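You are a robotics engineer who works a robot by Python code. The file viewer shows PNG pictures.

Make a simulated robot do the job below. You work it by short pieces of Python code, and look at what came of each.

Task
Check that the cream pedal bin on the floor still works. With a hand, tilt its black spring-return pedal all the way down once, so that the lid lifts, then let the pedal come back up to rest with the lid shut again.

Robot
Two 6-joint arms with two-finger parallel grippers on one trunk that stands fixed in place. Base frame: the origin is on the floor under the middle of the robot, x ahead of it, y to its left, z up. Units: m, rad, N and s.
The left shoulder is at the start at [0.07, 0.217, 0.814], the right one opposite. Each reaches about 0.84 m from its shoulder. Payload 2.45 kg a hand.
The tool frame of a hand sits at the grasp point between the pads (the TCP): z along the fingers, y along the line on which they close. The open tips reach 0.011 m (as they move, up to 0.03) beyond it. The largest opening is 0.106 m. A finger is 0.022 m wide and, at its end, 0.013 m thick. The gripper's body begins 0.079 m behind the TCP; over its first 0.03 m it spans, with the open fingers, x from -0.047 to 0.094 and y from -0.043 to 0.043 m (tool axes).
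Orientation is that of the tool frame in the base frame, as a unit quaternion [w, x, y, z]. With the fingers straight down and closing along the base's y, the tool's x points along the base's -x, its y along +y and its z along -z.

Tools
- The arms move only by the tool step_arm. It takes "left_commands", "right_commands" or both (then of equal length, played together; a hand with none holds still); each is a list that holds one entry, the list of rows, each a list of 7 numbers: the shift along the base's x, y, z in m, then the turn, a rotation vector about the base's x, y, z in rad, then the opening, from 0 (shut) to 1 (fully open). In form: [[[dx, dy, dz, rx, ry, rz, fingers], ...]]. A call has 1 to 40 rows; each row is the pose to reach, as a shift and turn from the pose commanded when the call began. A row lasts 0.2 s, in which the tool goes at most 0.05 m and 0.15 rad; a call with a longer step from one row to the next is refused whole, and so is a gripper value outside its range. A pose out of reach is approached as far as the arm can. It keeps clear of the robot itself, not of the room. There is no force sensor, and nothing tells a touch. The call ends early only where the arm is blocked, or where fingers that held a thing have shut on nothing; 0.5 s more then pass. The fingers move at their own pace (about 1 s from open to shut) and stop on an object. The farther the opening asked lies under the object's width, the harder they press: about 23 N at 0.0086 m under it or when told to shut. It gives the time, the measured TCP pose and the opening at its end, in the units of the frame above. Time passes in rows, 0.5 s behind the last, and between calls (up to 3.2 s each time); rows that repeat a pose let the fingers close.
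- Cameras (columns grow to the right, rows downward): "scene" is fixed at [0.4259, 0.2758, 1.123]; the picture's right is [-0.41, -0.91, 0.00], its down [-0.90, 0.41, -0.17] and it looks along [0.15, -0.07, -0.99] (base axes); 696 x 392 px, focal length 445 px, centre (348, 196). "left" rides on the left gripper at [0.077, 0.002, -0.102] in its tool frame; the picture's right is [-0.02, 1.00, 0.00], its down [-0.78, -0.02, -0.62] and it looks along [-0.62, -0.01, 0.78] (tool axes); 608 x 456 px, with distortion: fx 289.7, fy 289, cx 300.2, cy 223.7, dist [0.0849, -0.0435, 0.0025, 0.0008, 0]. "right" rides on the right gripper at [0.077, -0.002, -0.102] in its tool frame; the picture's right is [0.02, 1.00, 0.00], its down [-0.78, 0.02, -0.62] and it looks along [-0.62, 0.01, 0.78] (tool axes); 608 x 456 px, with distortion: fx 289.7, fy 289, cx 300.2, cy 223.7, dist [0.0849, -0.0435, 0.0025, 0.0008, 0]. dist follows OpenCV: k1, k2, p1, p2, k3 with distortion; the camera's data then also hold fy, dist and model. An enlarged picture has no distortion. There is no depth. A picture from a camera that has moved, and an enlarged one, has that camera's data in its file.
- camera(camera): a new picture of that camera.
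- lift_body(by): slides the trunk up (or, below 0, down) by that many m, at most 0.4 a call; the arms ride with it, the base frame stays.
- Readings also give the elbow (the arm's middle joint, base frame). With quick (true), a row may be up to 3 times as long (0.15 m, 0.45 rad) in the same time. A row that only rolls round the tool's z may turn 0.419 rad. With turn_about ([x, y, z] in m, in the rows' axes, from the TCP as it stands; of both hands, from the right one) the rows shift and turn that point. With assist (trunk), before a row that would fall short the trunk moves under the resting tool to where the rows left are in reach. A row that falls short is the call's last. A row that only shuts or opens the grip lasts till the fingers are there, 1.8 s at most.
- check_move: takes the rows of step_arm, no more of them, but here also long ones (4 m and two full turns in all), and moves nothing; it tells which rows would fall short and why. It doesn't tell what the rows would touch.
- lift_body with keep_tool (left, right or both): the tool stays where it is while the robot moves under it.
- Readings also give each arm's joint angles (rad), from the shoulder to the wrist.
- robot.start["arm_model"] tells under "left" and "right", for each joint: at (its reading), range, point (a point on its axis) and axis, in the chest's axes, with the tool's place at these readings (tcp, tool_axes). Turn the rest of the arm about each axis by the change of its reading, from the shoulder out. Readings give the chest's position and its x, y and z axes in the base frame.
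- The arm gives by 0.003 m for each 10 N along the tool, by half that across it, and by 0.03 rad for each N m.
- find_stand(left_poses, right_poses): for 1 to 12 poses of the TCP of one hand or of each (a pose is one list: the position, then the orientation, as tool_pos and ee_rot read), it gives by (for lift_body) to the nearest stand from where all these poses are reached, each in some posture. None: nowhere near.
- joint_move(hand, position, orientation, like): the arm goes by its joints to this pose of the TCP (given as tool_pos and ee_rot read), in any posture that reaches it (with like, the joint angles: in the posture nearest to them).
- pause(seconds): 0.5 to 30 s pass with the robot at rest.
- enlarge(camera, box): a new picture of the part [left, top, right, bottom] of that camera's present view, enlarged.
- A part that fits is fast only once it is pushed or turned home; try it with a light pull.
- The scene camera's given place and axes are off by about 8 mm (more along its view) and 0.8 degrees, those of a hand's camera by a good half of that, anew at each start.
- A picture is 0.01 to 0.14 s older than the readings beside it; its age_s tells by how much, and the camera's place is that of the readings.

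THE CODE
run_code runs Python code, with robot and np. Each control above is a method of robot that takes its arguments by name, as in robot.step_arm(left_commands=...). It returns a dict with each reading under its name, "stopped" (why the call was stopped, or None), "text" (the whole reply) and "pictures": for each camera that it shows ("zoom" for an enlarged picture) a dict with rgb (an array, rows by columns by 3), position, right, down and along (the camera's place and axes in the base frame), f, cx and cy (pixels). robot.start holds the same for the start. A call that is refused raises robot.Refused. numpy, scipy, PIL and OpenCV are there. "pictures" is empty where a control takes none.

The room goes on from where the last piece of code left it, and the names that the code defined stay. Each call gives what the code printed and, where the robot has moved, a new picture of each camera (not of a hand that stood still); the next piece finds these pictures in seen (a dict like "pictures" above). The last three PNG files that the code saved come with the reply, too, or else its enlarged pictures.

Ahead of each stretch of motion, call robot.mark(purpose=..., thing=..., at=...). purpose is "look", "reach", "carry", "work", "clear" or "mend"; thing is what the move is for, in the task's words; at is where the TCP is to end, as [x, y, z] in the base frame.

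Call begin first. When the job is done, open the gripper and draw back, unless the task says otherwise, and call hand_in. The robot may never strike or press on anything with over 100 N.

Request:
begin()

```text
The code runs in /workdir/runs/start0.
t: 0.0
left_tool_pos: [0.2895, 0.4179, 0.2035]
left_ee_rot: [-0.001, 0.0, 1.0, 0.0]
left_finger_gap: 0.106
left_joint angles: [-0.386, 0.62, 0.0, 1.51, 0.635, -1.134, -0.038]
left_elbow: [0.0056, 0.39, 0.5781]
right_tool_pos: [0.6395, -0.217, 0.4133]
right_ee_rot: [0.0, 0.0, 1.0, -0.001]
right_finger_gap: 0.1061
right_joint angles: [0.862, 0.0, 0.0, 0.766, 0.0, -1.627, 0.0]
right_elbow: [0.3131, -0.2161, 0.6447]
trunk travel left (down, up): [-0.287, 0.653]
chest position: [0.0017, 0.0001, 0.8138]
chest axes: [[1.0, 0.0, -0.0026], [0.0, 1.0, -0.0009], [0.0026, 0.0009, 1.0]]
at 0 s; pictures: scene, right, left
```

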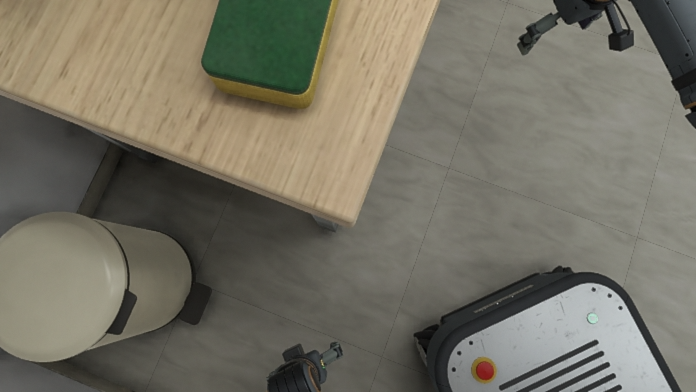

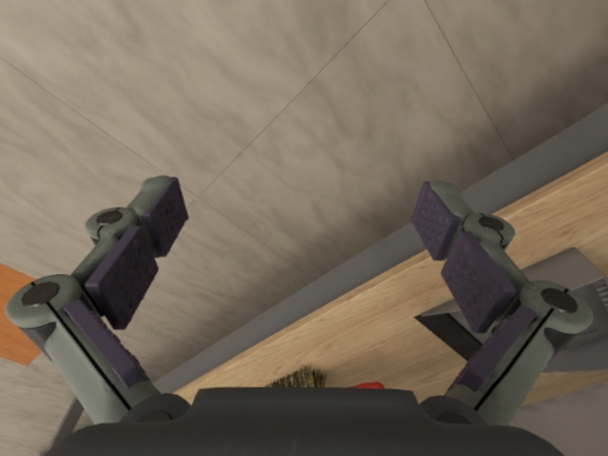

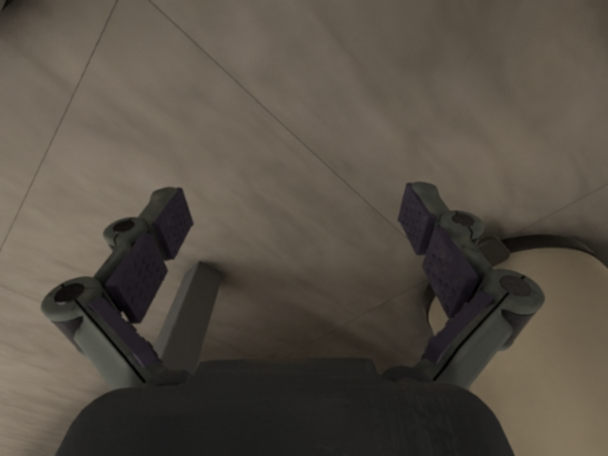

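```python
s=robot.start
print({k:v for k,v in s.items() if k not in('pictures','text')})
for k,p in s['pictures'].items():
    print(k,{a:b for a,b in p.items() if a!='rgb'})
z=robot.enlarge(camera='scene',box=[140,250,240,350])
z1=z['pictures']['zoom']; print({a:b for a,b in z1.items() if a!='rgb'}, z1['rgb'].shape)
z=robot.enlarge(camera='scene',box=[0,180,260,392])
z2=z['pictures']['zoom']; print({a:b for a,b in z2.items() if a!='rgb'}, z2['rgb'].shape)
z=robot.enlarge(camera='left',box=[400,180,608,380])
z3=z['pictures']['zoom']; print({a:b for a,b in z3.items() if a!='rgb'}, z3['rgb'].shape)
```

```text
{'stopped': None, 't': 0.0, 'left_tool_pos': [0.2895, 0.4179, 0.2035], 'left_ee_rot': [-0.001, 0.0, 1.0, 0.0], 'left_finger_gap': 0.106, 'left_joint angles': [-0.386, 0.62, 0.0, 1.51, 0.635, -1.134, -0.038], 'left_elbow': [0.0056, 0.39, 0.5781], 'right_tool_pos': [0.6395, -0.217, 0.4133], 'right_ee_rot': [0.0, 0.0, 1.0, -0.001], 'right_finger_gap': 0.1061, 'right_joint angles': [0.862, 0.0, 0.0, 0.766, 0.0, -1.627, 0.0], 'right_elbow': [0.3131, -0.2161, 0.6447], 'trunk travel left (down, up)': [-0.287, 0.653], 'chest position': [0.0017, 0.0001, 0.8138], 'chest axes': [[1.0, 0.0, -0.0026], [0.0, 1.0, -0.0009], [0.0026, 0.0009, 1.0]], 'arm_model': {'left': {'at': [-0.38537, 0.62012, 0.0, 1.51023, 0.63565, -1.13499, -0.03892], 'range': [[-1.15192, 2.96706], [-0.40143, 2.56563], [0.0, 0.0], [0.03491, 2.51327], [-2.86234, 2.86234], [-2.00713, 0.95993], [-3.00197, 3.00197]], 'point': [[0.0679, 0.1469, 0.0007], [0.0679, 0.216, 0.0008], [0.0408, 0.2679, -0.0665], [0.0049, 0.3891, -0.2347], [0.0879, 0.41, -0.2995], [0.2868, 0.4177, -0.3913], [0.287, 0.4178, -0.4463]], 'axis': [[0.0, -1.0, -0.0009], [0.9276, 0.0003, -0.3736], [0.0, 0.0, 0.0], [-0.2171, -0.8133, -0.5398], [-0.9075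, -0.0355, 0.4185], [0.0387, -0.9992, -0.0008], [-0.004, -0.0009, 1.0]], 'slides': [False, False, False, False, False, False, False], 'tcp': [0.2877, 0.4179, -0.6083], 'tool_axes': [[-1.0, 0.0001, -0.004], [0.0001, 1.0, 0.0009], [0.004, 0.0009, -1.0]]}, 'right': {'at': [0.86184, 0.0, 0.0, 0.76655, 0.0, -1.62682, 0.0], 'range': [[-1.15192, 2.96706], [-0.40143, 2.56563], [0.0, 0.0], [0.03491, 2.51327], [-2.86234, 2.86234], [-2.00713, 0.95993], [-3.00197, 3.00197]], 'point': [[0.0679, -0.1484, 0.0005], [0.0679, -0.2174, 0.0004], [0.1358, -0.2173, -0.0575], [0.3135, -0.2172, -0.1702], [0.4182, -0.2172, -0.1936], [0.6371, -0.2172, -0.1804], [0.6373, -0.2172, -0.2354]], 'axis': [[0.0, -1.0, -0.0009], [-0.6491, 0.0007, -0.7607], [0.0, 0.0, 0.0], [0.0, -1.0, -0.0009], [0.9982, 0.0, 0.0601], [0.0, -1.0, -0.0008], [0.0042, 0.0008, -1.0]], 'slides': [False, False, False, False, False, False, False], 'tcp': [0.638, -0.2171, -0.3974], 'tool_axes': [[-1.0, 0.0, -0.0042], [0.0, 1.0, 0.0008], [0.0042, 0.0008, -1.0]]}}}
scene {'position': array([0.4259, 0.2758, 1.123 ]), 'right': array([-0.4139, -0.9103,  0.    ]), 'down': array([-0.8973,  0.408 , -0.1684]), 'along': array([ 0.1533, -0.0697, -0.9857]), 'f': 444.6, 'cx': 348.0, 'cy': 196.0, 'age_s': 0.086}
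right {'position': array([ 0.563 , -0.2168,  0.5131]), 'right': array([-0.0217,  0.9998, -0.    ]), 'down': array([0.7843, 0.017 , 0.62  ]), 'along': array([ 0.6199,  0.0135, -0.7845]), 'f': 289.7, 'cx': 300.2, 'cy': 223.7, 'fy': 289.0, 'dist': array([ 0.0849, -0.0435,  0.0025,  0.0008,  0.    ]), 'model': 'radial', 'age_s': 0.041}
left {'position': array([0.2122, 0.4192, 0.3049]), 'right': array([ 0.0212,  0.9998, -0.0013]), 'down': array([ 0.7847, -0.0158,  0.6197]), 'along': array([ 0.6196, -0.0142, -0.7848]), 'f': 289.7, 'cx': 300.2, 'cy': 223.7, 'fy': 289.0, 'dist': array([ 0.0849, -0.0435,  0.0025,  0.0008,  0.    ]), 'model': 'radial', 'age_s': 0.024}
{'position': array([0.4259, 0.2758, 1.123 ]), 'right': array([-0.4139, -0.9103,  0.    ]), 'down': array([-0.8973,  0.408 , -0.1684]), 'along': array([ 0.1533, -0.0697, -0.9857]), 'f': 1742.8, 'cx': 967.4, 'cy': -211.7, 'age_s': 0.086} (392, 696, 3)
{'position': array([0.4259, 0.2758, 1.123 ]), 'right': array([-0.4139, -0.9103,  0.    ]), 'down': array([-0.8973,  0.408 , -0.1684]), 'along': array([ 0.1533, -0.0697, -0.9857]), 'f': 822.1, 'cx': 643.5, 'cy': 29.6, 'age_s': 0.086} (392, 696, 3)
{'position': array([0.2122, 0.4192, 0.3049]), 'right': array([ 0.0212,  0.9998, -0.0013]), 'down': array([ 0.7847, -0.0158,  0.6197]), 'along': array([ 0.6196, -0.0142, -0.7848]), 'f': 674.0, 'cx': -100.3, 'cy': 100.9, 'age_s': 0.024} (454, 608, 3)
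at 0 s; pictures: 002_zoom.png, 003_zoom.png, 004_zoom.png
```

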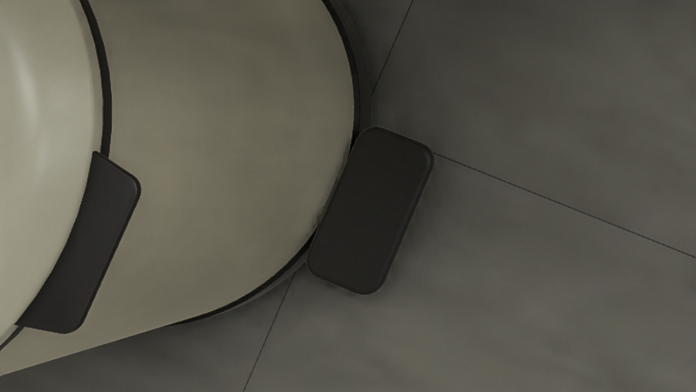

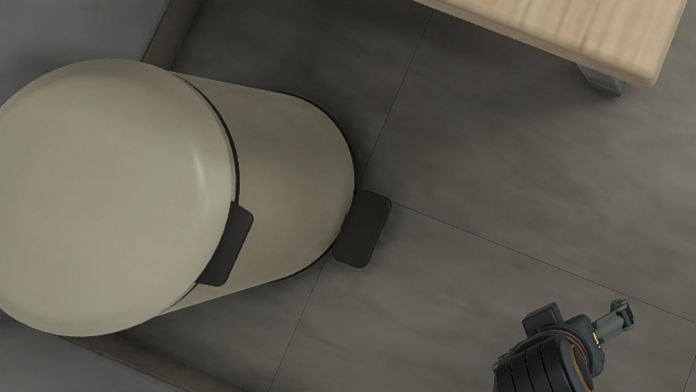

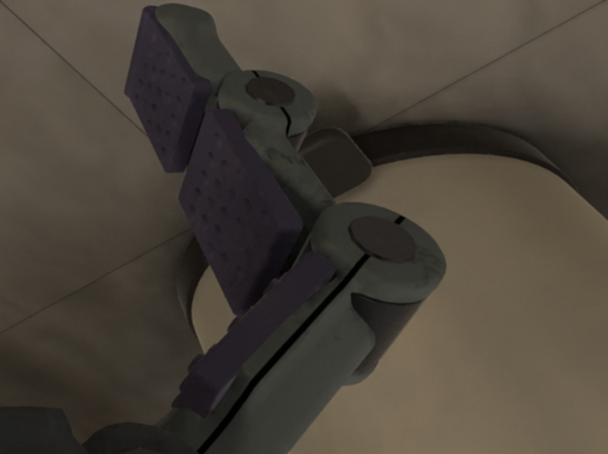

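```python
import cv2
from PIL import Image
def ray(p,u,v):
    if 'dist' in p:
        K=np.array([[p['f'],0,p['cx']],[0,p['fy'],p['cy']],[0,0,1]])
        x,y=cv2.undistortPoints(np.array([[[u,v]]],float),K,np.array(p['dist'])).ravel()
    else:
        x,y=(u-p['cx'])/p['f'],(v-p['cy'])/p['f']
    d=x*np.array(p['right'])+y*np.array(p['down'])+np.array(p['along'])
    return np.array(p['position']),d/np.linalg.norm(d)
def atz(p,u,v,z):
    o,d=ray(p,u,v); return o+d*(z-o[2])/d[2]
def tri(*rs):
    A=np.zeros((3,3));b=np.zeros(3)
    for o,d in rs:
        M=np.eye(3)-np.outer(d,d);A+=M;b+=M@o
    x=np.linalg.solve(A,b)
    return x,[np.linalg.norm(np.cross(x-o,d)) for o,d in rs]
def proj(p,X):
    r=np.array(X)-p['position']; c=np.array([r@p['right'],r@p['down'],r@p['along']])
    if 'dist' in p:
        K=np.array([[p['f'],0,p['cx']],[0,p['fy'],p['cy']],[0,0,1]])
        return cv2.projectPoints(c.reshape(1,1,3),np.zeros(3),np.zeros(3),K,np.array(p['dist']))[0].ravel()
    return np.array([p['cx']+p['f']*c[0]/c[2],p['cy']+p['f']*c[1]/c[2]])
np.set_printoptions(precision=4,suppress=True)
for z in (0.02,0.035,0.05):
    print(z,[atz(z1,u,v,z) for u,v in [(366,122),(438,149),(375,299),(303,270),(370,210)]])
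print('base',[atz(z1,u,v,0) for u,v in [(335,0),(360,50),(371,100),(290,280),(240,308)]])
print('base left',[atz(z3,u,v,0) for u,v in [(380,126),(440,121),(500,130),(560,170),(177,280),(185,250)]])
print('tile',atz(z1,434,152,0),atz(z1,696,258,0),atz(z1,413,0,0),atz(z1,245,390,0))
print('tile left',atz(z3,608,0,0),atz(z3,385,122,0),atz(z3,0,331,0),atz(z3,0,0,0),atz(z3,140,133,0))
za=robot.enlarge(camera='left',box=[460,215,540,285])['pictures']['zoom']
zb=robot.enlarge(camera='scene',box=[160,270,230,335])['pictures']['zoom']
def br(p,name,g=0.55):
    Image.fromarray((255*(p['rgb']/255.)**g).astype(np.uint8)).save(name)
br(za,'a.png');br(zb,'b.png')
```

```text
0.02 [array([0.5606, 0.6253, 0.02  ]), array([0.5268, 0.5906, 0.02  ]), array([0.459 , 0.6587, 0.02  ]), array([0.4933, 0.6926, 0.02  ]), array([0.5098, 0.6423, 0.02  ])]
0.035 [array([0.5588, 0.6205, 0.035 ]), array([0.5254, 0.5863, 0.035 ]), array([0.4585, 0.6535, 0.035 ]), array([0.4924, 0.687 , 0.035 ]), array([0.5086, 0.6373, 0.035 ])]
0.05 [array([0.5569, 0.6158, 0.05  ]), array([0.524, 0.582, 0.05 ]), array([0.4581, 0.6483, 0.05  ]), array([0.4915, 0.6813, 0.05  ]), array([0.5075, 0.6323, 0.05  ])]
base [array([0.643, 0.622, 0.   ]), array([0.6068, 0.6188, 0.    ]), array([0.5745, 0.6238, 0.    ]), array([0.4922, 0.7097, 0.    ]), array([0.4893, 0.744 , 0.    ])]
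base left [array([0.4776, 0.6981, 0.    ]), array([0.4744, 0.7318, 0.    ]), array([0.4822, 0.7708, 0.    ]), array([0.5164, 0.8258, 0.    ]), array([0.6233, 0.6122, 0.    ]), array([0.5895, 0.6099, 0.    ])]
tile [0.5279 0.5993 0.    ] [0.3997 0.474  0.    ] [0.6223 0.5765 0.    ] [ 0.4421  0.7583 -0.    ]
tile left [0.3941 0.7796 0.    ] [0.4746 0.6998 0.    ] [0.6858 0.4879 0.    ] [0.3877 0.4668 0.    ] [0.4803 0.557  0.    ]
at 0 s; pictures: a.png, b.png
```

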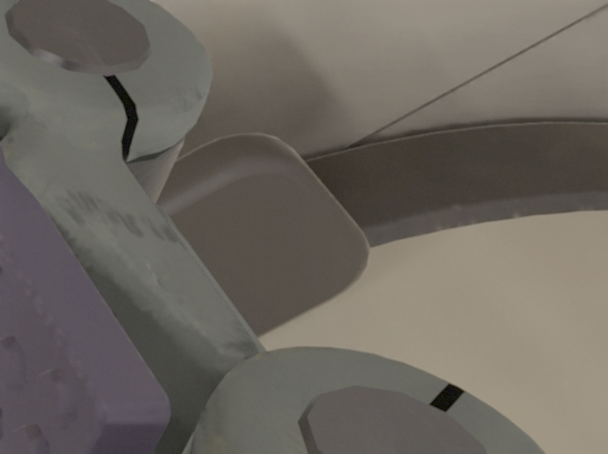

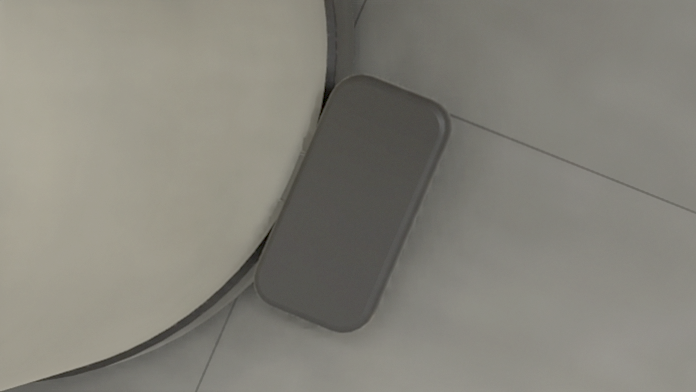

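```python
from scipy.spatial.transform import Rotation as R
from scipy.optimize import least_squares
def circ(P):
    P=np.array(P)[:,:2]; r=least_squares(lambda c:np.linalg.norm(P-c[:2],axis=1)-c[2],[0.6,0.73,0.12]); return r.x,np.abs(r.fun).max()
print('base scene',circ([atz(z1,u,v,0) for u,v in [(340,0),(362,50),(371,100),(290,280),(240,308)]]))
print('base left',circ([atz(z3,u,v,0) for u,v in [(380,126),(440,121),(500,130),(540,152),(177,280),(185,250),(177,300)]]))
for H in (0.3,0.35,0.4,0.45):
    print(H,circ([atz(z2,u,v,H) for u,v in [(180,76),(220,115),(240,180),(180,308),(140,326),(70,336),(110,59),(50,72),(0,105)]]), [atz(z2,u,v,H) for u,v in [(255,214),(222,289)]])
off=np.array([-0.015,-0.011,0])
# near inner corner, near outer corner
for a,b in [((369,255),(256,290)),((272,160),(358,322)),((270,137),(358,330))]:
    o,d=ray(zb,*b); print(tri(ray(za,*a),(o+off,d)), tri(ray(za,*a),(o,d)))
print('leg',atz(s['pictures']['left'],200,262,0),atz(s['pictures']['left'],222,272,0))
for H in(0.7,0.8,0.9): print('table',[atz(s['pictures']['scene'],u,v,H) for u,v in [(355,222),(438,0),(0,90)]])
def ori(yaw,tilt):
    return R.from_euler('z',yaw,degrees=True)*R.from_euler('y',-tilt,degrees=True)*R.from_quat([0,1,0,0])
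def wq(r):
    q=r.as_quat(); return [q[3],q[0],q[1],q[2]]
def rq(q): return R.from_quat([q[1],q[2],q[3],q[0]])
for tilt in (15,20,25,30,35):
    r=ori(45,tilt)
    print(tilt,r.as_matrix()[:,2],robot.find_stand(left_poses=[[0.49,0.62,0.015]+wq(r),[0.48,0.61,0.12]+wq(r)])['text'])
```

```text
base scene (array([0.6153, 0.7435, 0.1267]), np.float64(0.0009346746854082821))
base left (array([0.5962, 0.73  , 0.1216]), np.float64(0.0016774710445525004))
0.3 (array([0.626 , 0.7719, 0.1362]), np.float64(0.003462082019742796)) [array([0.5446, 0.6393, 0.3   ]), array([0.4912, 0.6923, 0.3   ])]
0.35 (array([0.6138, 0.7418, 0.128 ]), np.float64(0.00325174931773739)) [array([0.5374, 0.6172, 0.35  ]), array([0.4872, 0.667 , 0.35  ])]
0.4 (array([0.6016, 0.7117, 0.1197]), np.float64(0.0030414155820748523)) [array([0.5302, 0.5951, 0.4   ]), array([0.4832, 0.6417, 0.4   ])]
0.45 (array([0.5895, 0.6815, 0.1114]), np.float64(0.002831083012357641)) [array([0.523, 0.573, 0.45 ]), array([0.4793, 0.6164, 0.45  ])]
(array([0.4774, 0.6726, 0.0371]), [np.float64(0.0007374720828818011), np.float64(0.0007374720828819401)]) (array([0.4938, 0.6892, 0.0204]), [np.float64(3.436064012672934e-05), np.float64(3.436064012671124e-05)])
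(array([0.4489, 0.64  , 0.0413]), [np.float64(0.0017133628609627665), np.float64(0.0017133628609625876)]) (array([0.465 , 0.6564, 0.0231]), [np.float64(0.0007554151671074992), np.float64(0.0007554151671073842)])
(array([0.4466, 0.6417, 0.0374]), [np.float64(0.0008960087337217204), np.float64(0.0008960087337218111)]) (array([0.4626, 0.6582, 0.0188]), [np.float64(5.844698481952447e-05), np.float64(5.844698481960573e-05)])
leg [0.5222 0.2638 0.    ] [0.5448 0.292  0.    ]
table [array([0.466 , 0.2502, 0.7   ]), array([0.6417, 0.0745, 0.7   ]), array([0.7351, 0.5199, 0.7   ])]
table [array([0.4565, 0.2563, 0.8   ]), array([0.5907, 0.1221, 0.8   ]), array([0.662 , 0.4622, 0.8   ])]
table [array([0.447 , 0.2623, 0.9   ]), array([0.5397, 0.1697, 0.9   ]), array([0.5889, 0.4045, 0.9   ])]
15 [ 0.183   0.183  -0.9659] by: None
20 [ 0.2418  0.2418 -0.9397] by: None
25 [ 0.2988  0.2988 -0.9063] by: None
30 [ 0.3536  0.3536 -0.866 ] by: None
35 [ 0.4056  0.4056 -0.8192] by: None
at 0 s; pictures: scene
```

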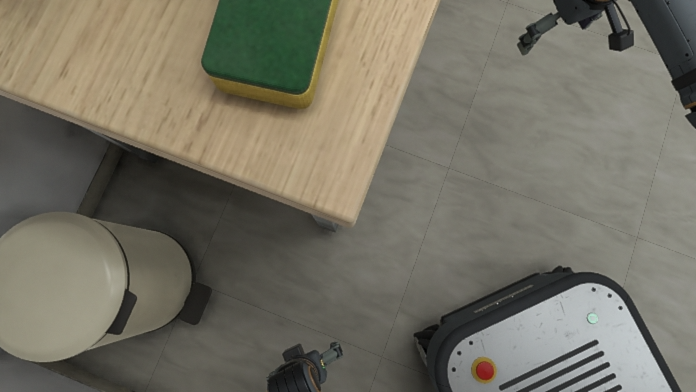

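```python
am=s['arm_model']['left']
def fk(q):
    Rm=np.eye(3);t=np.zeros(3);pts=[]
    for i in range(7):
        ax=np.array(am['axis'][i]);p=np.array(am['point'][i])
        pts.append(Rm@p+t)
        if np.linalg.norm(ax)<0.5: continue
        Ri=R.from_rotvec(ax/np.linalg.norm(ax)*(q[i]-am['at'][i])).as_matrix()
        t=t+Rm@(p-Ri@p);Rm=Rm@Ri
    return Rm@np.array(am['tcp'])+t, Rm@np.array(am['tool_axes']).T, pts
lo=np.array(am['range'])[:,0];hi=np.array(am['range'])[:,1]
idx=[0,1,3,4,5,6]
def ik(P,r,cz,q0=None):
    q0=np.array(am['at'] if q0 is None else q0)
    def full(x):
        q=np.zeros(7);q[idx]=x;return q
    def f(x):
        p,M,_=fk(full(x)); return np.r_[p+[0.0017,0,cz]-P,0.3*(R.from_matrix(M)*r.inv()).as_rotvec()]
    so=least_squares(f,np.clip(q0[idx],lo[idx]+1e-4,hi[idx]-1e-4),bounds=(lo[idx],hi[idx]))
    return full(so.x),np.linalg.norm(so.fun)
for tilt in (0,15,25,35,45,55):
    r=ori(45,tilt)
    print(tilt,[robot.find_stand(left_poses=[[0.485,0.615,z]+wq(r)])['by'] for z in (0.02,0.05,0.12)], ik([0.485,0.615,0.025],r,0.8138-0.287))
```

```text
0 [None, None, None] (array([ 0.8336,  0.6711,  0.    ,  0.1908,  0.4656, -1.1571,  0.0668]), np.float64(0.01695564506129697))
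15 [None, None, None] (array([ 0.3942,  0.7125,  0.    ,  0.7716,  0.5875, -1.0879,  0.3116]), np.float64(2.2740857378433103e-12))
25 [None, None, -0.2] (array([ 0.1929,  0.7363,  0.    ,  0.9977,  0.539 , -0.9428,  0.4894]), np.float64(9.36097848038355e-10))
35 [None, None, -0.2] (array([ 0.0566,  0.7347,  0.    ,  1.1243,  0.3836, -0.7835,  0.6826]), np.float64(5.03965079195888e-11))
45 [None, -0.2, -0.2] (array([-0.0303,  0.7054,  0.    ,  1.1805,  0.117 , -0.6362,  0.9221]), np.float64(1.5978734720250795e-10))
55 [None, None, -0.2] (array([-0.0724,  0.6524,  0.    ,  1.1736, -0.2804, -0.517 ,  1.2497]), np.float64(9.779212297945628e-15))
at 0 s; pictures: scene
```

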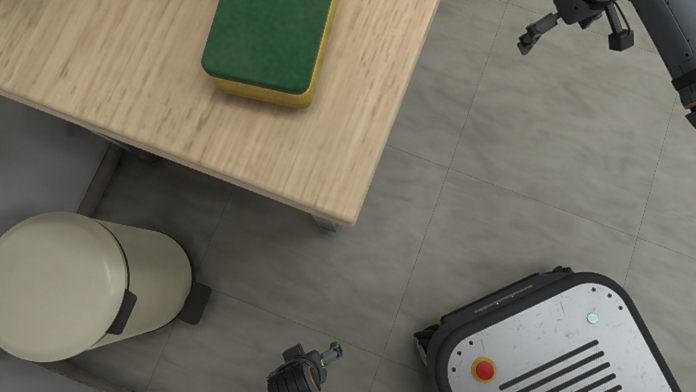

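```python
zc=robot.enlarge(camera='scene',box=[0,280,200,392])['pictures']['zoom'];br(zc,'c.png')
zd=robot.enlarge(camera='scene',box=[0,90,250,240])['pictures']['zoom'];br(zd,'d.png')
br(s['pictures']['left'],'e.png')
q=None
for d in (0,0.05,0.1,0.15,0.2,0.25,0.28):
    q,e=ik(s['left_tool_pos'],ori(0,0),0.8138-d,q); el=fk(q)[2][3]+[0,0,0.8138-d]
    print(d,q,round(e,4),el,el[1]-el[0])
print(atz(s['pictures']['left'],607,0,0),atz(s['pictures']['left'],607,100,0),atz(s['pictures']['left'],0,0,0))
```

```text
0 [-0.3776  0.6136  0.      1.4992  0.6325 -1.1376 -0.0459] 0.0 [0.0063 0.3875 0.5776] 0.38120042663511444
0.05 [-0.4786  0.7767  0.      1.6927  0.739  -1.1834  0.0919] 0.0 [-0.003   0.4247  0.5626] 0.4277550470377749
0.1 [-0.5989  1.0343  0.      1.8578  0.9007 -1.1383  0.2709] 0.0 [0.007  0.4718 0.5724] 0.46485643583361325
0.15 [-0.8346  1.5709  0.      1.9744  1.1668 -0.8359  0.5632] 0.0087 [0.0879 0.5135 0.643 ] 0.42567125882020007
0.2 [-0.6999  1.5709  0.      2.0186  1.2319 -1.0167  0.5549] 0.0372 [0.0906 0.5135 0.5959] 0.4229099721617318
0.25 [-0.545   1.5709  0.      2.0611  1.3071 -1.2083  0.5521] 0.06 [0.0933 0.5135 0.5496] 0.42025112786577323
0.28 [-0.4438  1.571   0.      2.0835  1.3576 -1.3233  0.5524] 0.0707 [0.0947 0.5135 0.5223] 0.4188376442346784
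[0.2224 0.67   0.    ] [0.3044 0.7146 0.    ] [0.2117 0.1715 0.    ]
at 0 s; pictures: c.png, d.png, e.png
```

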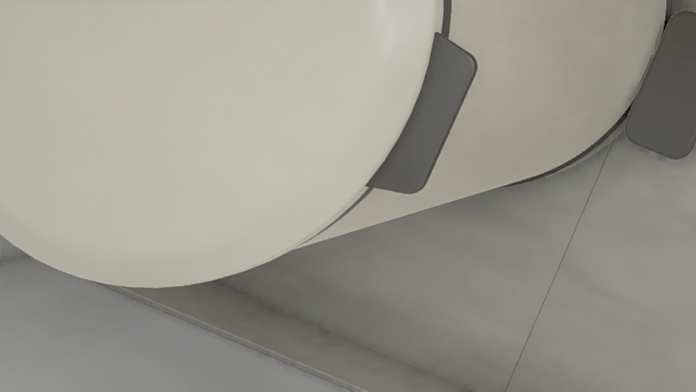

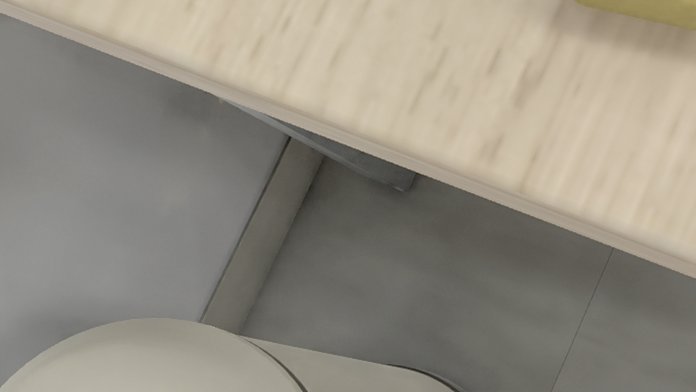

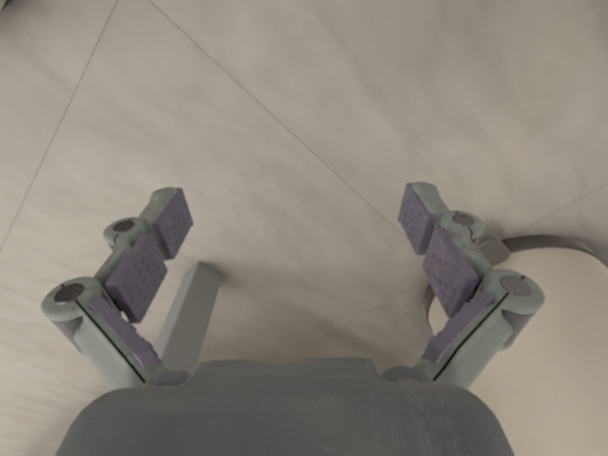

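```python
print('wall',[atz(zc,u,v,0) for u,v in [(215,282),(480,390)]])
p0=np.array(s['left_tool_pos']);r0=rq(s['left_ee_rot'])
p1=np.array([0.445,0.578,0.41]);r1=ori(45,25)
rv=(r1*r0.inv()).as_rotvec()
n=12
rows=[];q=None
for i in range(1,n+1):
    u=i/n;w=u*u*(3-2*u)
    rows.append([*(w*(p1-p0)),*(w*rv),max(0,1-u*1.4)])
    q,e=ik(p0+w*(p1-p0),R.from_rotvec(w*rv)*r0,0.8138,q); pts=fk(q)[2]; el=pts[3]+[0,0,0.8138]
    print(q,round(e,4),el,round(el[1]-el[0],3),pts[5]+[0,0,0.8138])
rows=[[float(x) for x in r] for r in rows]
print(robot.check_move(left_commands=[rows])['text'])
pr=s['pictures']['right']
print('right floor seen',[atz(pr,u,v,0) for u,v in [(300,0),(300,200),(30,280),(30,360)]], proj(pr,[0.64,-0.217,0]), proj(s['pictures']['scene'],[0.64,-0.217,0]))
```

```text
wall [array([0.5202, 0.9907, 0.    ]), array([0.3776, 0.8478, 0.    ])]
[-0.3786  0.6271  0.      1.5069  0.6408 -1.1371 -0.025 ] 0.0 [0.0069 0.3908 0.5798] 0.384 [0.2895 0.4203 0.4246]
[-0.3851  0.6667  0.      1.5294  0.6645 -1.1271  0.0347] 0.0 [0.0081 0.4002 0.5868] 0.392 [0.2931 0.4268 0.4357]
[-0.3934  0.7274  0.      1.559   0.6982 -1.11    0.1259] 0.0 [0.0106 0.414  0.598 ] 0.403 [0.2988 0.4363 0.4523]
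[-0.4009  0.804   0.      1.5891  0.7362 -1.0862  0.2412] 0.0 [0.0151 0.4304 0.613 ] 0.415 [0.3063 0.4476 0.4726]
[-0.4052  0.8901  0.      1.6142  0.7733 -1.0581  0.372 ] 0.0 [0.0218 0.4474 0.6309] 0.426 [0.3154 0.4596 0.4952]
[-0.4035  0.9775  0.      1.6304  0.8048 -1.0304  0.5083] 0.0 [0.0302 0.4628 0.6501] 0.433 [0.3258 0.4715 0.5184]
[-0.3929  1.0564  0.      1.636   0.8272 -1.0093  0.6384] 0.0 [0.0396 0.4751 0.6682] 0.436 [0.3372 0.4826 0.5411]
[-0.3707  1.1173  0.      1.6316  0.8383 -1.0003  0.7509] 0.0 [0.0486 0.4836 0.6826] 0.435 [0.3489 0.4926 0.562 ]
[-0.3372  1.1547  0.      1.6196  0.8376 -1.0054  0.8373] 0.0 [0.0564 0.4882 0.6915] 0.432 [0.36   0.5009 0.58  ]
[-0.2983  1.1706  0.      1.6045  0.8281 -1.02    0.8952] 0.0 [0.0624 0.4901 0.6953] 0.428 [0.3694 0.5074 0.5941]
[-0.2659  1.1735  0.      1.5916  0.8167 -1.0351  0.9275] 0.0 [0.0665 0.4904 0.696 ] 0.424 [0.376  0.5116 0.6033]
[-0.2529  1.1731  0.      1.5864  0.8115 -1.0416  0.938 ] 0.0 [0.068  0.4904 0.6959] 0.422 [0.3784 0.5131 0.6066]
every row is in reach
right floor seen [array([ 0.5752, -0.217 ,  0.    ]), array([ 0.9043, -0.2098,  0.    ]), array([ 1.1643, -0.8915,  0.    ]), array([ 1.5704, -1.1044,  0.    ])] [299.0478  55.1534] [484.3134 118.7283]
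at 0 s; pictures: scene
```

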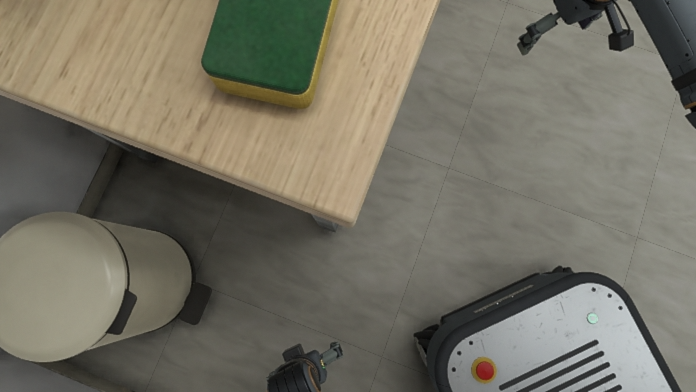

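```python
def elpath(pa,ra,pb,rb,cz,n=10,q=None):
    rv=(rb*ra.inv()).as_rotvec();o=[]
    for i in range(n+1):
        w=i/n
        q,e=ik(np.array(pa)+w*(np.array(pb)-pa),R.from_rotvec(w*rv)*ra,cz,q); el=fk(q)[2][3]
        o.append(el[1]-el[0] if e<1e-3 else np.nan)
    return np.array(o).round(3),q
for P in ([0.445,0.578,0.38],[0.46,0.55,0.39],[0.47,0.53,0.39],[0.46,0.52,0.39],[0.47,0.50,0.39]):
    a,q=elpath(p0,r0,P,r1,0.8138)
    b,q=elpath(np.array(P)-[0,0,0.28],r1,[0.477,0.609,0.095],r1,0.5338,4,q)
    c,q=elpath([0.477,0.609,0.095],r1,[0.477,0.609,0.035],r1,0.5338,2,q)
    print(P,a,b,c,q)
```

```text
[0.445, 0.578, 0.38] [0.381 0.393 0.403 0.411 0.417 0.421 0.422 0.421 0.418 0.412 0.404] [0.404 0.39  0.375 0.359 0.343] [0.343 0.32  0.295] [ 0.1306  0.7586  0.      1.076   0.5523 -0.9577  0.5365]
[0.46, 0.55, 0.39] [0.381 0.391 0.4   0.407 0.411 0.413 0.413 0.411 0.405 0.397 0.386] [0.386 0.377 0.367 0.356 0.343] [0.343 0.32  0.295] [ 0.1306  0.7586  0.      1.076   0.5523 -0.9577  0.5365]
[0.47, 0.53, 0.39] [0.381 0.39  0.397 0.402 0.404 0.405 0.403 0.398 0.39  0.379 0.365] [0.365 0.363 0.359 0.352 0.343] [0.343 0.32  0.295] [ 0.1306  0.7586  0.      1.076   0.5523 -0.9577  0.5365]
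[0.46, 0.52, 0.39] [0.381 0.391 0.399 0.405 0.409 0.41  0.41  0.406 0.401 0.392 0.38 ] [0.38  0.375 0.367 0.357 0.343] [0.343 0.32  0.295] [ 0.1306  0.7586  0.      1.076   0.5523 -0.9577  0.5365]
[0.47, 0.5, 0.39] [0.381 0.389 0.395 0.399 0.401 0.401 0.398 0.392 0.383 0.371 0.355] [0.355 0.359 0.358 0.353 0.343] [0.343 0.32  0.295] [ 0.1306  0.7586  0.      1.076   0.5523 -0.9577  0.5365]
at 0 s; pictures: none, as the robot has not moved
```

```python
p1=np.array([0.468,0.54,0.395]);pc=np.array([0.43,0.46,0.235])
rows=[];q=None;els=[]
n=12
for i in range(1,n+1):
    u=i/n;w=u*u*(3-2*u)
    P=(1-w)**2*p0+2*w*(1-w)*pc+w*w*p1
    rows.append([float(x) for x in [*(P-p0),*(w*rv),max(0,1-u*1.4)]])
    q,e=ik(P,R.from_rotvec(w*rv)*r0,0.8138,q); el=fk(q)[2][3]; els.append(el[1]-el[0])
print(np.array(els))
ck=robot.check_move(left_commands=[rows])['text'];print(ck)
def rep(o): print({k:v for k,v in o.items() if k not in('pictures','text','chest axes')})
if max(els)<0.386 and 'every row' in ck:
    robot.mark(purpose='reach',thing='black pedal of the cream pedal bin',at=p1.tolist())
    o=robot.step_arm(left_commands=[rows]);rep(o)
```

```text
[0.3779 0.3708 0.3616 0.3528 0.3465 0.3441 0.3458 0.3511 0.3584 0.366
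 0.3717 0.3739]
every row is in reach
{'stopped': None, 't': 3.6, 'left_tool_pos': [0.4673, 0.538, 0.396], 'left_ee_rot': [0.2, -0.373, 0.902, 0.083], 'left_finger_gap': 0.0, 'left_joint angles': [-0.11, 0.958, 0.0, 1.613, 0.616, -1.194, 0.895], 'left_elbow': [0.0794, 0.4596, 0.641], 'right_tool_pos': [0.6398, -0.217, 0.4135], 'right_ee_rot': [0.0, 0.0, 1.0, -0.001], 'right_finger_gap': 0.1061, 'right_joint angles': [0.864, 0.0, 0.0, 0.764, -0.002, -1.627, 0.0], 'right_elbow': [0.3131, -0.2161, 0.6447], "left joints allow a turn about the tool's z of": [3.84, -2.094], 'trunk travel left (down, up)': [-0.287, 0.653], 'chest position': [0.002, 0.0003, 0.8138]}
at 4 s; pictures: scene, left
```

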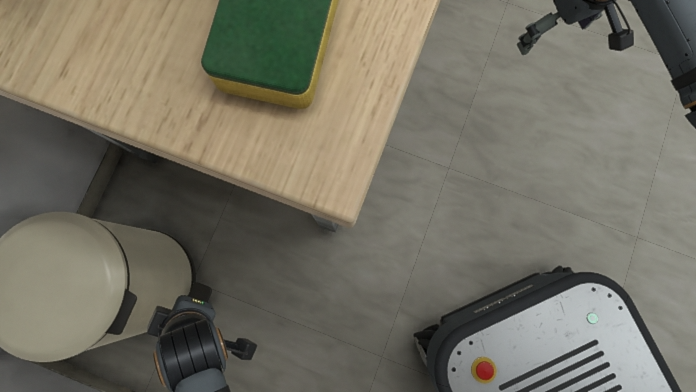

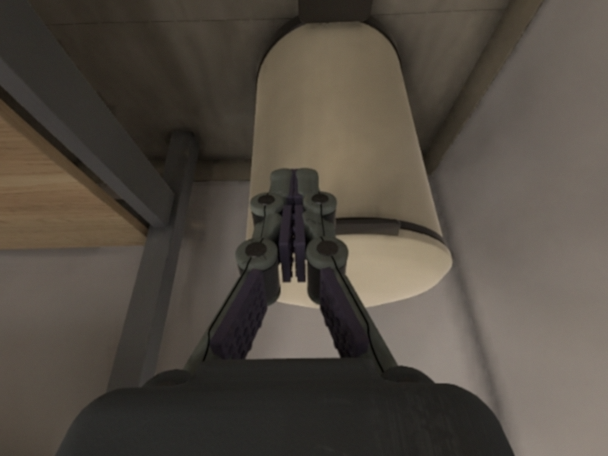

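```python
L1=seen['left']
ze=robot.enlarge(camera='left',box=[270,0,400,70])['pictures']['zoom'];br(ze,'a.png')
robot.mark(purpose='reach',thing='black pedal of the cream pedal bin',at=[0.468,0.54,0.12])
o=robot.lift_body(by=-0.275);rep(o)
L2=robot.camera(camera='left')['pictures']['left'];br(L2,'b.png')
```

```text
{'stopped': None, 't': 7.3, 'left_tool_pos': [0.4676, 0.5389, 0.1224], 'left_ee_rot': [0.199, -0.372, 0.903, 0.083], 'left_finger_gap': 0.0, 'left_joint angles': [-0.108, 0.962, 0.0, 1.614, 0.62, -1.197, 0.895], 'left_elbow': [0.079, 0.4603, 0.3675], 'right_tool_pos': [0.6399, -0.2168, 0.1379], 'right_ee_rot': [0.0, 0.0, 1.0, -0.001], 'right_finger_gap': 0.1061, 'right_joint angles': [0.864, 0.0, 0.0, 0.768, 0.0, -1.63, 0.0], 'right_elbow': [0.3154, -0.2178, 0.3669], 'trunk travel left (down, up)': [-0.012, 0.928], 'chest position': [0.0019, -0.0002, 0.5378]}
at 7 s; pictures: scene, right, left, a.png, b.png
```

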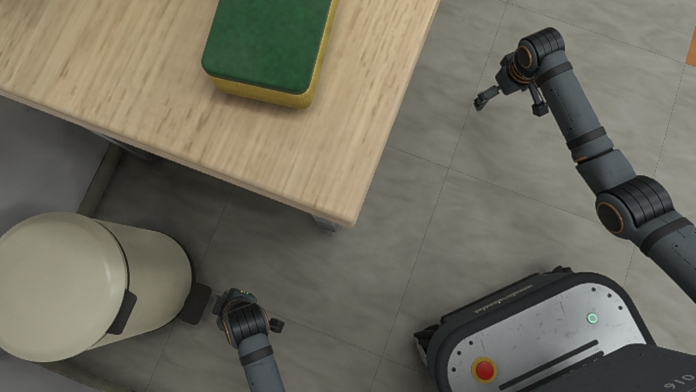

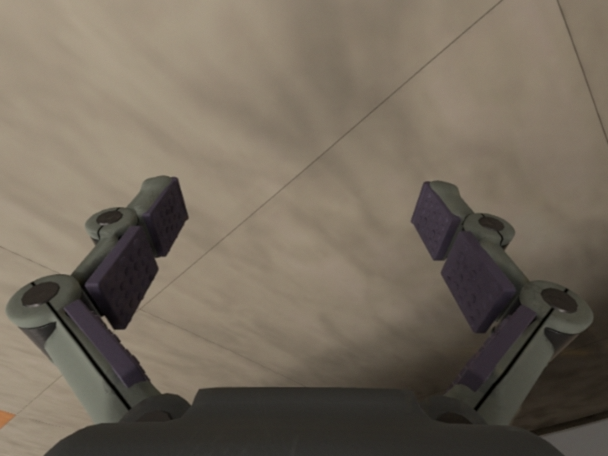

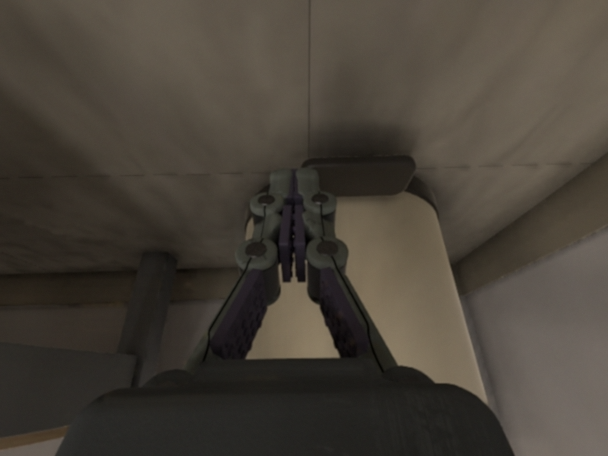

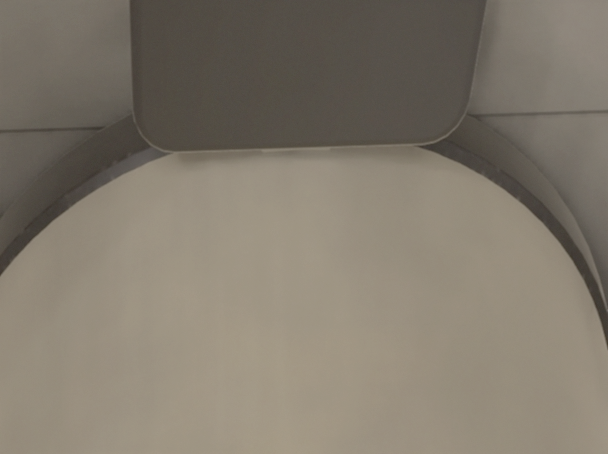

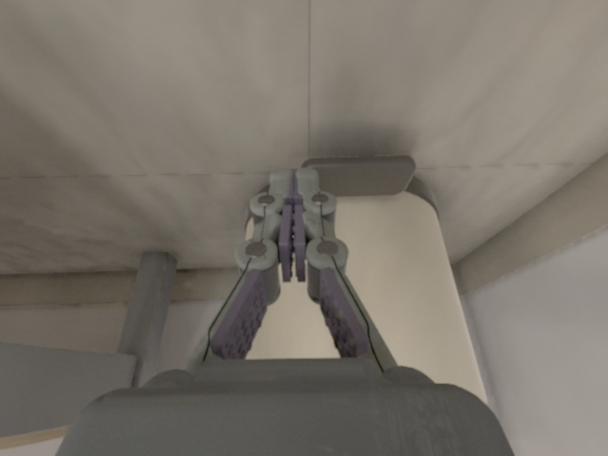

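```python
zf=robot.enlarge(camera='left',box=[265,120,445,230])['pictures']['zoom'];br(zf,'a.png')
zg=robot.enlarge(camera='scene',box=[160,270,260,340])['pictures']['zoom'];br(zg,'b.png')
```

```text
at 7 s; pictures: a.png, b.png
```

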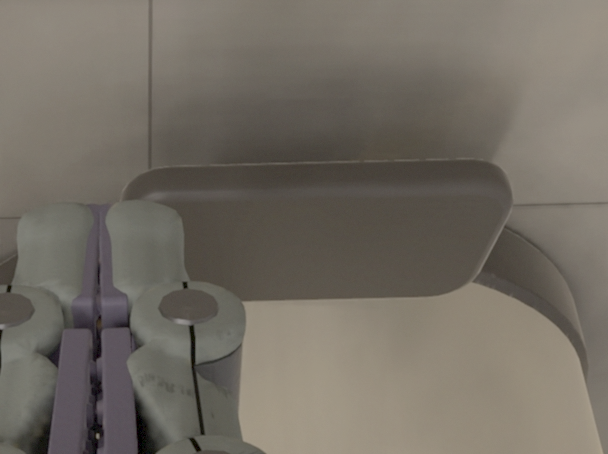

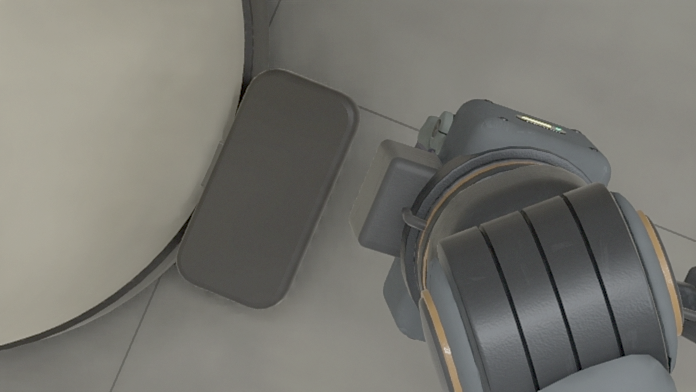

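```python
ef=np.array([1,1,0])/2**.5;el_=np.array([-1,1,0])/2**.5
def B(X): return np.array([X@ef,X@el_,X[2]])
# tile line check (cross line) in 3 views
print('tile',B(atz(z3,608,0,0)),B(atz(z3,385,122,0)),B(atz(ze,0,131,0)),B(atz(ze,608,111,0)),B(atz(zf,608,203,0)),B(atz(zf,5,218,0)), 'long',B(atz(zf,150,100,0)),B(atz(z3,140,133,0)))
x,e=tri(ray(ze,425,144),ray(zf,440,295));print('inner corner start',B(x),e)
x,e=tri(ray(ze,452,133),ray(zf,470,283),ray(za,366,266));print('inner corner',B(x),e)
x,e=tri(ray(zf,495,200),ray(za,278,172));print('outer corner top',B(x),e)
for z in (0.036,0.04,0.044,0.048):
    print(z,'inner',B(atz(zf,330,299,z)),B(atz(ze,300,148,z)),B(atz(za,300,316,z)),'outer top',B(atz(zf,320,195,z)),B(atz(za,200,195,z)),'ends',B(atz(ze,131,50,z))[1],B(atz(ze,479,50,z))[1],B(atz(zf,121,203,z))[1],B(atz(zf,513,198,z))[1])
for z in (0.03,0.035,0.04): print('outer bottom',z,B(atz(zf,320,161,z)))
print('scene',[B(atz(zg,u,v,0.043)) for u,v in [(213,172),(323,205),(310,80),(225,297)]], B(atz(zg,135,335,0)),B(atz(zg,390,118,0)))
# fingertip in tool frame
Rt=rq(o['left_ee_rot']);pt=np.array(o['left_tool_pos'])
oo,d=ray(zf,100,204);ol=Rt.inv().apply(oo-pt);dl=Rt.inv().apply(d)
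for xx in (0,0.008,0.011): print(ol+dl*(xx-ol[0])/dl[0])
print(B(pt))
```

```text
tile [0.8299 0.2726 0.    ] [0.8304 0.1592 0.    ] [0.8475 0.0065 0.    ] [0.8473 0.1933 0.    ] [0.8422 0.1931 0.    ] [0.843  0.0125 0.    ] long [0.7944 0.0561 0.    ] [0.7335 0.0542 0.    ]
inner corner start [0.834  0.1334 0.0366] [np.float64(0.0018964842358164063), np.float64(0.0018964842358164952)]
inner corner [0.8311 0.1398 0.0319] [np.float64(0.0029943478563329087), np.float64(0.004061140401974631), np.float64(0.005550911265139824)]
outer corner top [0.7854 0.1356 0.0369] [np.float64(0.003332175827283584), np.float64(0.0033321758272834823)]
0.036 inner [0.8351 0.1054 0.036 ] [0.835  0.0959 0.036 ] [0.8221 0.1221 0.036 ] outer top [0.7887 0.0954 0.036 ] [0.7763 0.1232 0.036 ] ends 0.04796256702143407 0.14264834081008138 0.048367137964157245 0.14153060507167864
0.04 inner [0.8286 0.1039 0.04  ] [0.8328 0.0954 0.04  ] [0.8165 0.1224 0.04  ] outer top [0.7835 0.0941 0.04  ] [0.7714 0.1236 0.04  ] ends 0.04799664988575976 0.14178236879048453 0.04844047507371387 0.13906022976874324
0.044 inner [0.8222 0.1024 0.044 ] [0.8305 0.095  0.044 ] [0.8109 0.1228 0.044 ] outer top [0.7783 0.0929 0.044 ] [0.7665 0.1239 0.044 ] ends 0.048030732750085424 0.1409163967708878 0.048513812183270555 0.1365898544658078
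0.048 inner [0.8157 0.1009 0.048 ] [0.8283 0.0946 0.048 ] [0.8053 0.1231 0.048 ] outer top [0.7731 0.0917 0.048 ] [0.7616 0.1242 0.048 ] ends 0.04806481561441112 0.14005042475129093 0.04858714929282718 0.1341194791628724
outer bottom 0.03 [0.7837 0.0952 0.03  ]
outer bottom 0.035 [0.7776 0.0937 0.035 ]
outer bottom 0.04 [0.7715 0.0923 0.04  ]
scene [array([0.8322, 0.0916, 0.043 ]), array([0.7832, 0.0877, 0.043 ]), array([0.8092, 0.0421, 0.043 ]), array([0.8066, 0.1366, 0.043 ])] [0.8491 0.1746 0.    ] [0.7819 0.0507 0.    ]
[ 0.     -0.0047  0.0448]
[ 0.008  -0.0041  0.0296]
[ 0.011  -0.0039  0.0238]
[0.7117 0.0504 0.1224]
at 7 s; pictures: none, as the robot has not moved
```

```python
def corr(p,c):
    M=np.array([p['right'],p['down'],p['along']]).T
    M2=M@R.from_rotvec(c[3:6]).as_matrix()
    q=dict(p);q['position']=np.array(p['position'])+M@c[:3];q['right'],q['down'],q['along']=M2.T
    return q
L0=s['pictures']['left']
cross=[(z3,608,0),(z3,385,122),(z3,0,331),(za,608,5),(za,350,146),(ze,0,131),(ze,608,111),(zf,608,203),(zf,5,218),(L2,20,177.5),(L2,580,163.5)]
longl=[(z3,0,0),(z3,140,133),(L0,149,0),(zf,151,5),(zf,150,160),(L2,310,5)]
def res(x):
    c=x[:6];a,f0,l0,zt,fi,fo,b,le,ls=x[6:15]
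    r=list(c[:3]/0.0045)+list(c[3:]/0.008)
    def add(obs,z,k,val,ang,sg=0.0007):
        for p,u,v in obs:
            X=B(atz(corr(p,c),u,v,z))
            r.append(((X[0]+ang*(X[1]-0.09) if k==0 else X[1]-ang*(X[0]-0.8))-val)/sg)
    add(cross,0,0,f0,a);add(longl,0,1,l0,a)
    add([(zf,260,301),(zf,420,296),(za,300,316)],zt,0,fi,b,0.001)
    add([(ze,200,151),(ze,400,145)],zt-0.001,0,fi+0.001,b,0.001)
    add([(zf,220,197),(zf,440,192),(za,200,198)],zt,0,fo,b,0.002)
    add([(ze,479,50),(zf,497,243),(za,335,197)],zt-0.003,1,le,b,0.001)
    add([(ze,131,50),(zf,121,203)],zt-0.003,1,ls,b,0.001)
    return np.array(r)
so=least_squares(res,np.r_[np.zeros(6),0,0.84,0.055,0.037,0.83,0.785,0,0.14,0.048],x_scale=0.01)
print(so.x);print(np.sqrt(np.diag(np.linalg.inv(so.jac.T@so.jac))));print(so.fun.round(1))
cc=so.x[:6]
oo,d=ray(corr(zf,cc),100,204);ol=Rt.inv().apply(oo-pt);dl=Rt.inv().apply(d)
for xx in (0.008,0.011): print(ol+dl*(xx-ol[0])/dl[0])
for z in (0.025,0.03,0.035): print('outer bottom',z,B(atz(corr(zf,cc),320,161,z)))
```

```text
[ 0.0003  0.0002 -0.0123 -0.0009  0.0021  0.0043 -0.0032  0.8402  0.0575
  0.0426  0.8238  0.7776 -0.001   0.146   0.0499]
[0.0026 0.001  0.0016 0.0031 0.0053 0.0029 0.0053 0.0028 0.002  0.0011
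 0.0027 0.0026 0.018  0.0017 0.002 ]
[ 0.1  0.1 -2.7 -0.1  0.3  0.5  0.3  0.7 -0.9 -0.4 -0.4  0.5  0.1 -0.2
  0.2  0.5 -0.4  1.  -1.4  0.   0.2  0.4 -0.2 -0.  -0.6  0.5 -0.1  0.1
 -0.3 -0.1  0.4 -0.3  0.4 -0.1  0.5 -0.5]
[ 0.008  -0.0037  0.0337]
[ 0.011  -0.0035  0.028 ]
outer bottom 0.025 [0.7864 0.0996 0.025 ]
outer bottom 0.03 [0.7804 0.0981 0.03  ]
outer bottom 0.035 [0.7743 0.0967 0.035 ]
at 7 s; pictures: none, as the robot has not moved
```

```python
S0=s['pictures']['scene']
sh=np.array([0.0003,0.0009,-0.2736])
for a,b in [((157,306),(385,140)),((147,329),(350,220))]:
    o1,d1=ray(S0,*a); x,e=tri((o1+sh,d1),ray(zg,*b)); print(B(x),B(x)-B(pt),e)
c,e=circ([atz(corr(p,cc),u,v,0) for p,u,v in [(z3,380,126),(z3,440,121),(z3,500,130),(z3,177,280),(z3,185,250),(zf,510,227),(zf,560,275),(ze,100,131),(ze,20,197),(ze,480,120),(ze,560,195)]]);print(B(np.r_[c[:2],0]),c[2],e)
```

```text
[0.7177 0.024  0.2465] [ 0.006  -0.0264  0.1241] [np.float64(0.0003173402922729757), np.float64(0.0003173402922729823)]
[0.7155 0.0522 0.2545] [0.0038 0.0018 0.1321] [np.float64(0.0014826318860314191), np.float64(0.001482631886031462)]
[0.95   0.0983 0.    ] 0.12397077471484347 0.0013679038438762503
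at 7 s; pictures: none, as the robot has not moved
```

```python
def W(f,l,z): return f*ef+l*el_+np.array([0,0,z])
cmd=p1+[0,0,-0.275]
tg=W(0.789,0.098,0.083);pc=W(0.782,0.096,0.12)
rows=[];n=6
for i in range(1,n+1):
    u=i/n;w=u*u*(3-2*u)
    P=(1-w)**2*cmd+2*w*(1-w)*pc+w*w*tg
    rows.append([float(x) for x in [*(P-cmd),0,0,0,0]])
print(robot.check_move(left_commands=[rows])['text'])
robot.mark(purpose='reach',thing='black pedal of the cream pedal bin',at=tg.tolist())
o=robot.step_arm(left_commands=[rows]);rep(o);cmd=tg;print(B(np.array(o['left_tool_pos'])))
zh=robot.enlarge(camera='left',box=[190,100,400,230])['pictures']['zoom'];br(zh,'a.png')
```

```text
every row is in reach
{'stopped': None, 't': 9.0, 'left_tool_pos': [0.4885, 0.6265, 0.0866], 'left_ee_rot': [0.199, -0.372, 0.903, 0.083], 'left_finger_gap': 0.0, 'left_joint angles': [0.152, 0.848, 0.0, 1.14, 0.627, -1.047, 0.532], 'left_elbow': [0.129, 0.4387, 0.3477], 'right_tool_pos': [0.6399, -0.2168, 0.1375], 'right_ee_rot': [0.0, 0.0, 1.0, -0.001], 'right_finger_gap': 0.1061, 'right_joint angles': [0.866, 0.0, 0.0, 0.763, 0.0, -1.627, 0.0], 'right_elbow': [0.3153, -0.2176, 0.3669], "left joints allow a turn about the tool's z of": [3.491, -2.443], 'trunk travel left (down, up)': [-0.012, 0.928], 'chest position': [0.0019, -0.0002, 0.5382]}
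[0.7884 0.0976 0.0866]
at 9 s; pictures: scene, left, a.png
```

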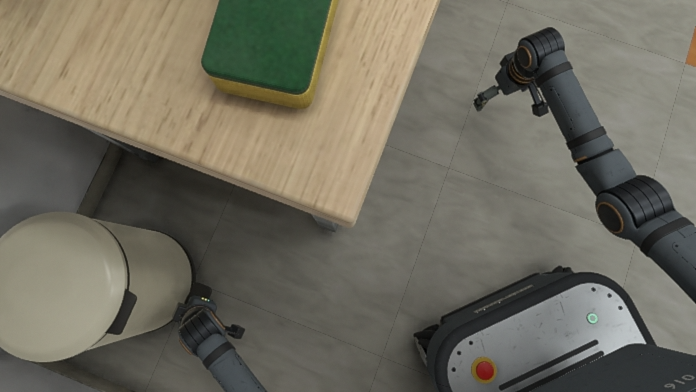

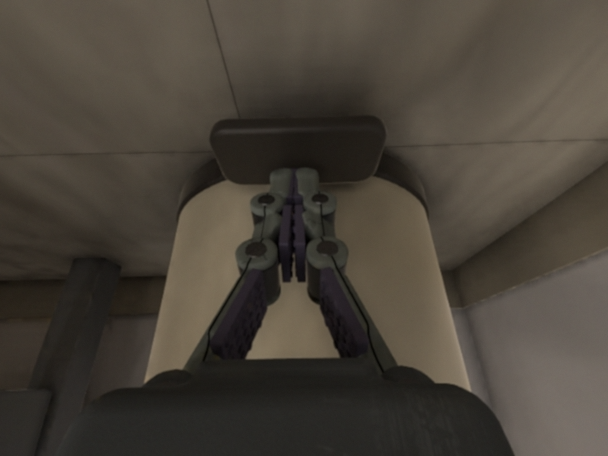

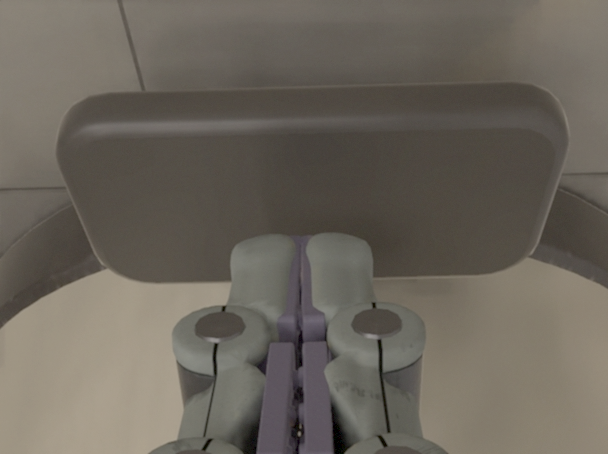

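```python
h=corr(zh,cc)
chk=[B(atz(h,u,v,z)) for u,v,z in [(310,133,0.0426),(430,276,0.0426),(57,150,0.039),(569,138,0.039),(310,86,0.034),(20,188,0)]];print(chk)
rest_pose=np.array(o['left_tool_pos'])
if abs(chk[0][0]-0.778)<0.005:
    dz=-0.028
    rows=[[0,0,float(dz*i/8),0,0,0,0] for i in range(1,9)]
    robot.mark(purpose='work',thing='black pedal of the cream pedal bin',at=(cmd+[0,0,dz]).tolist())
    o=robot.step_arm(left_commands=[rows]);rep(o);cmd=cmd+[0,0,dz];print(B(cmd),B(np.array(o['left_tool_pos'])))
    zi=robot.enlarge(camera='left',box=[190,100,400,230])['pictures']['zoom'];br(zi,'a.png')
```

```text
[array([0.7775, 0.0971, 0.0426]), array([0.8227, 0.1226, 0.0426]), array([0.7838, 0.0496, 0.039 ]), array([0.7844, 0.145 , 0.039 ]), array([0.7748, 0.0973, 0.034 ]), array([0.8388, 0.0184, 0.    ])]
{'stopped': None, 't': 11.2, 'left_tool_pos': [0.4881, 0.6261, 0.065], 'left_ee_rot': [0.201, -0.371, 0.902, 0.086], 'left_finger_gap': 0.0, 'left_joint angles': [0.185, 0.796, 0.0, 1.054, 0.585, -0.995, 0.492], 'left_elbow': [0.1351, 0.4281, 0.3411], 'right_tool_pos': [0.6398, -0.2168, 0.1374], 'right_ee_rot': [0.0, 0.0, 1.0, -0.001], 'right_finger_gap': 0.1061, 'right_joint angles': [0.867, 0.0, 0.0, 0.759, -0.002, -1.625, 0.0], 'right_elbow': [0.3161, -0.2176, 0.3687], "left joints allow a turn about the tool's z of": [3.491, -2.443], 'trunk travel left (down, up)': [-0.012, 0.928], 'chest position': [0.0013, 0.0004, 0.5378]}
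[0.789 0.098 0.055] [0.7879 0.0976 0.065 ]
at 11 s; pictures: scene, left, a.png
```

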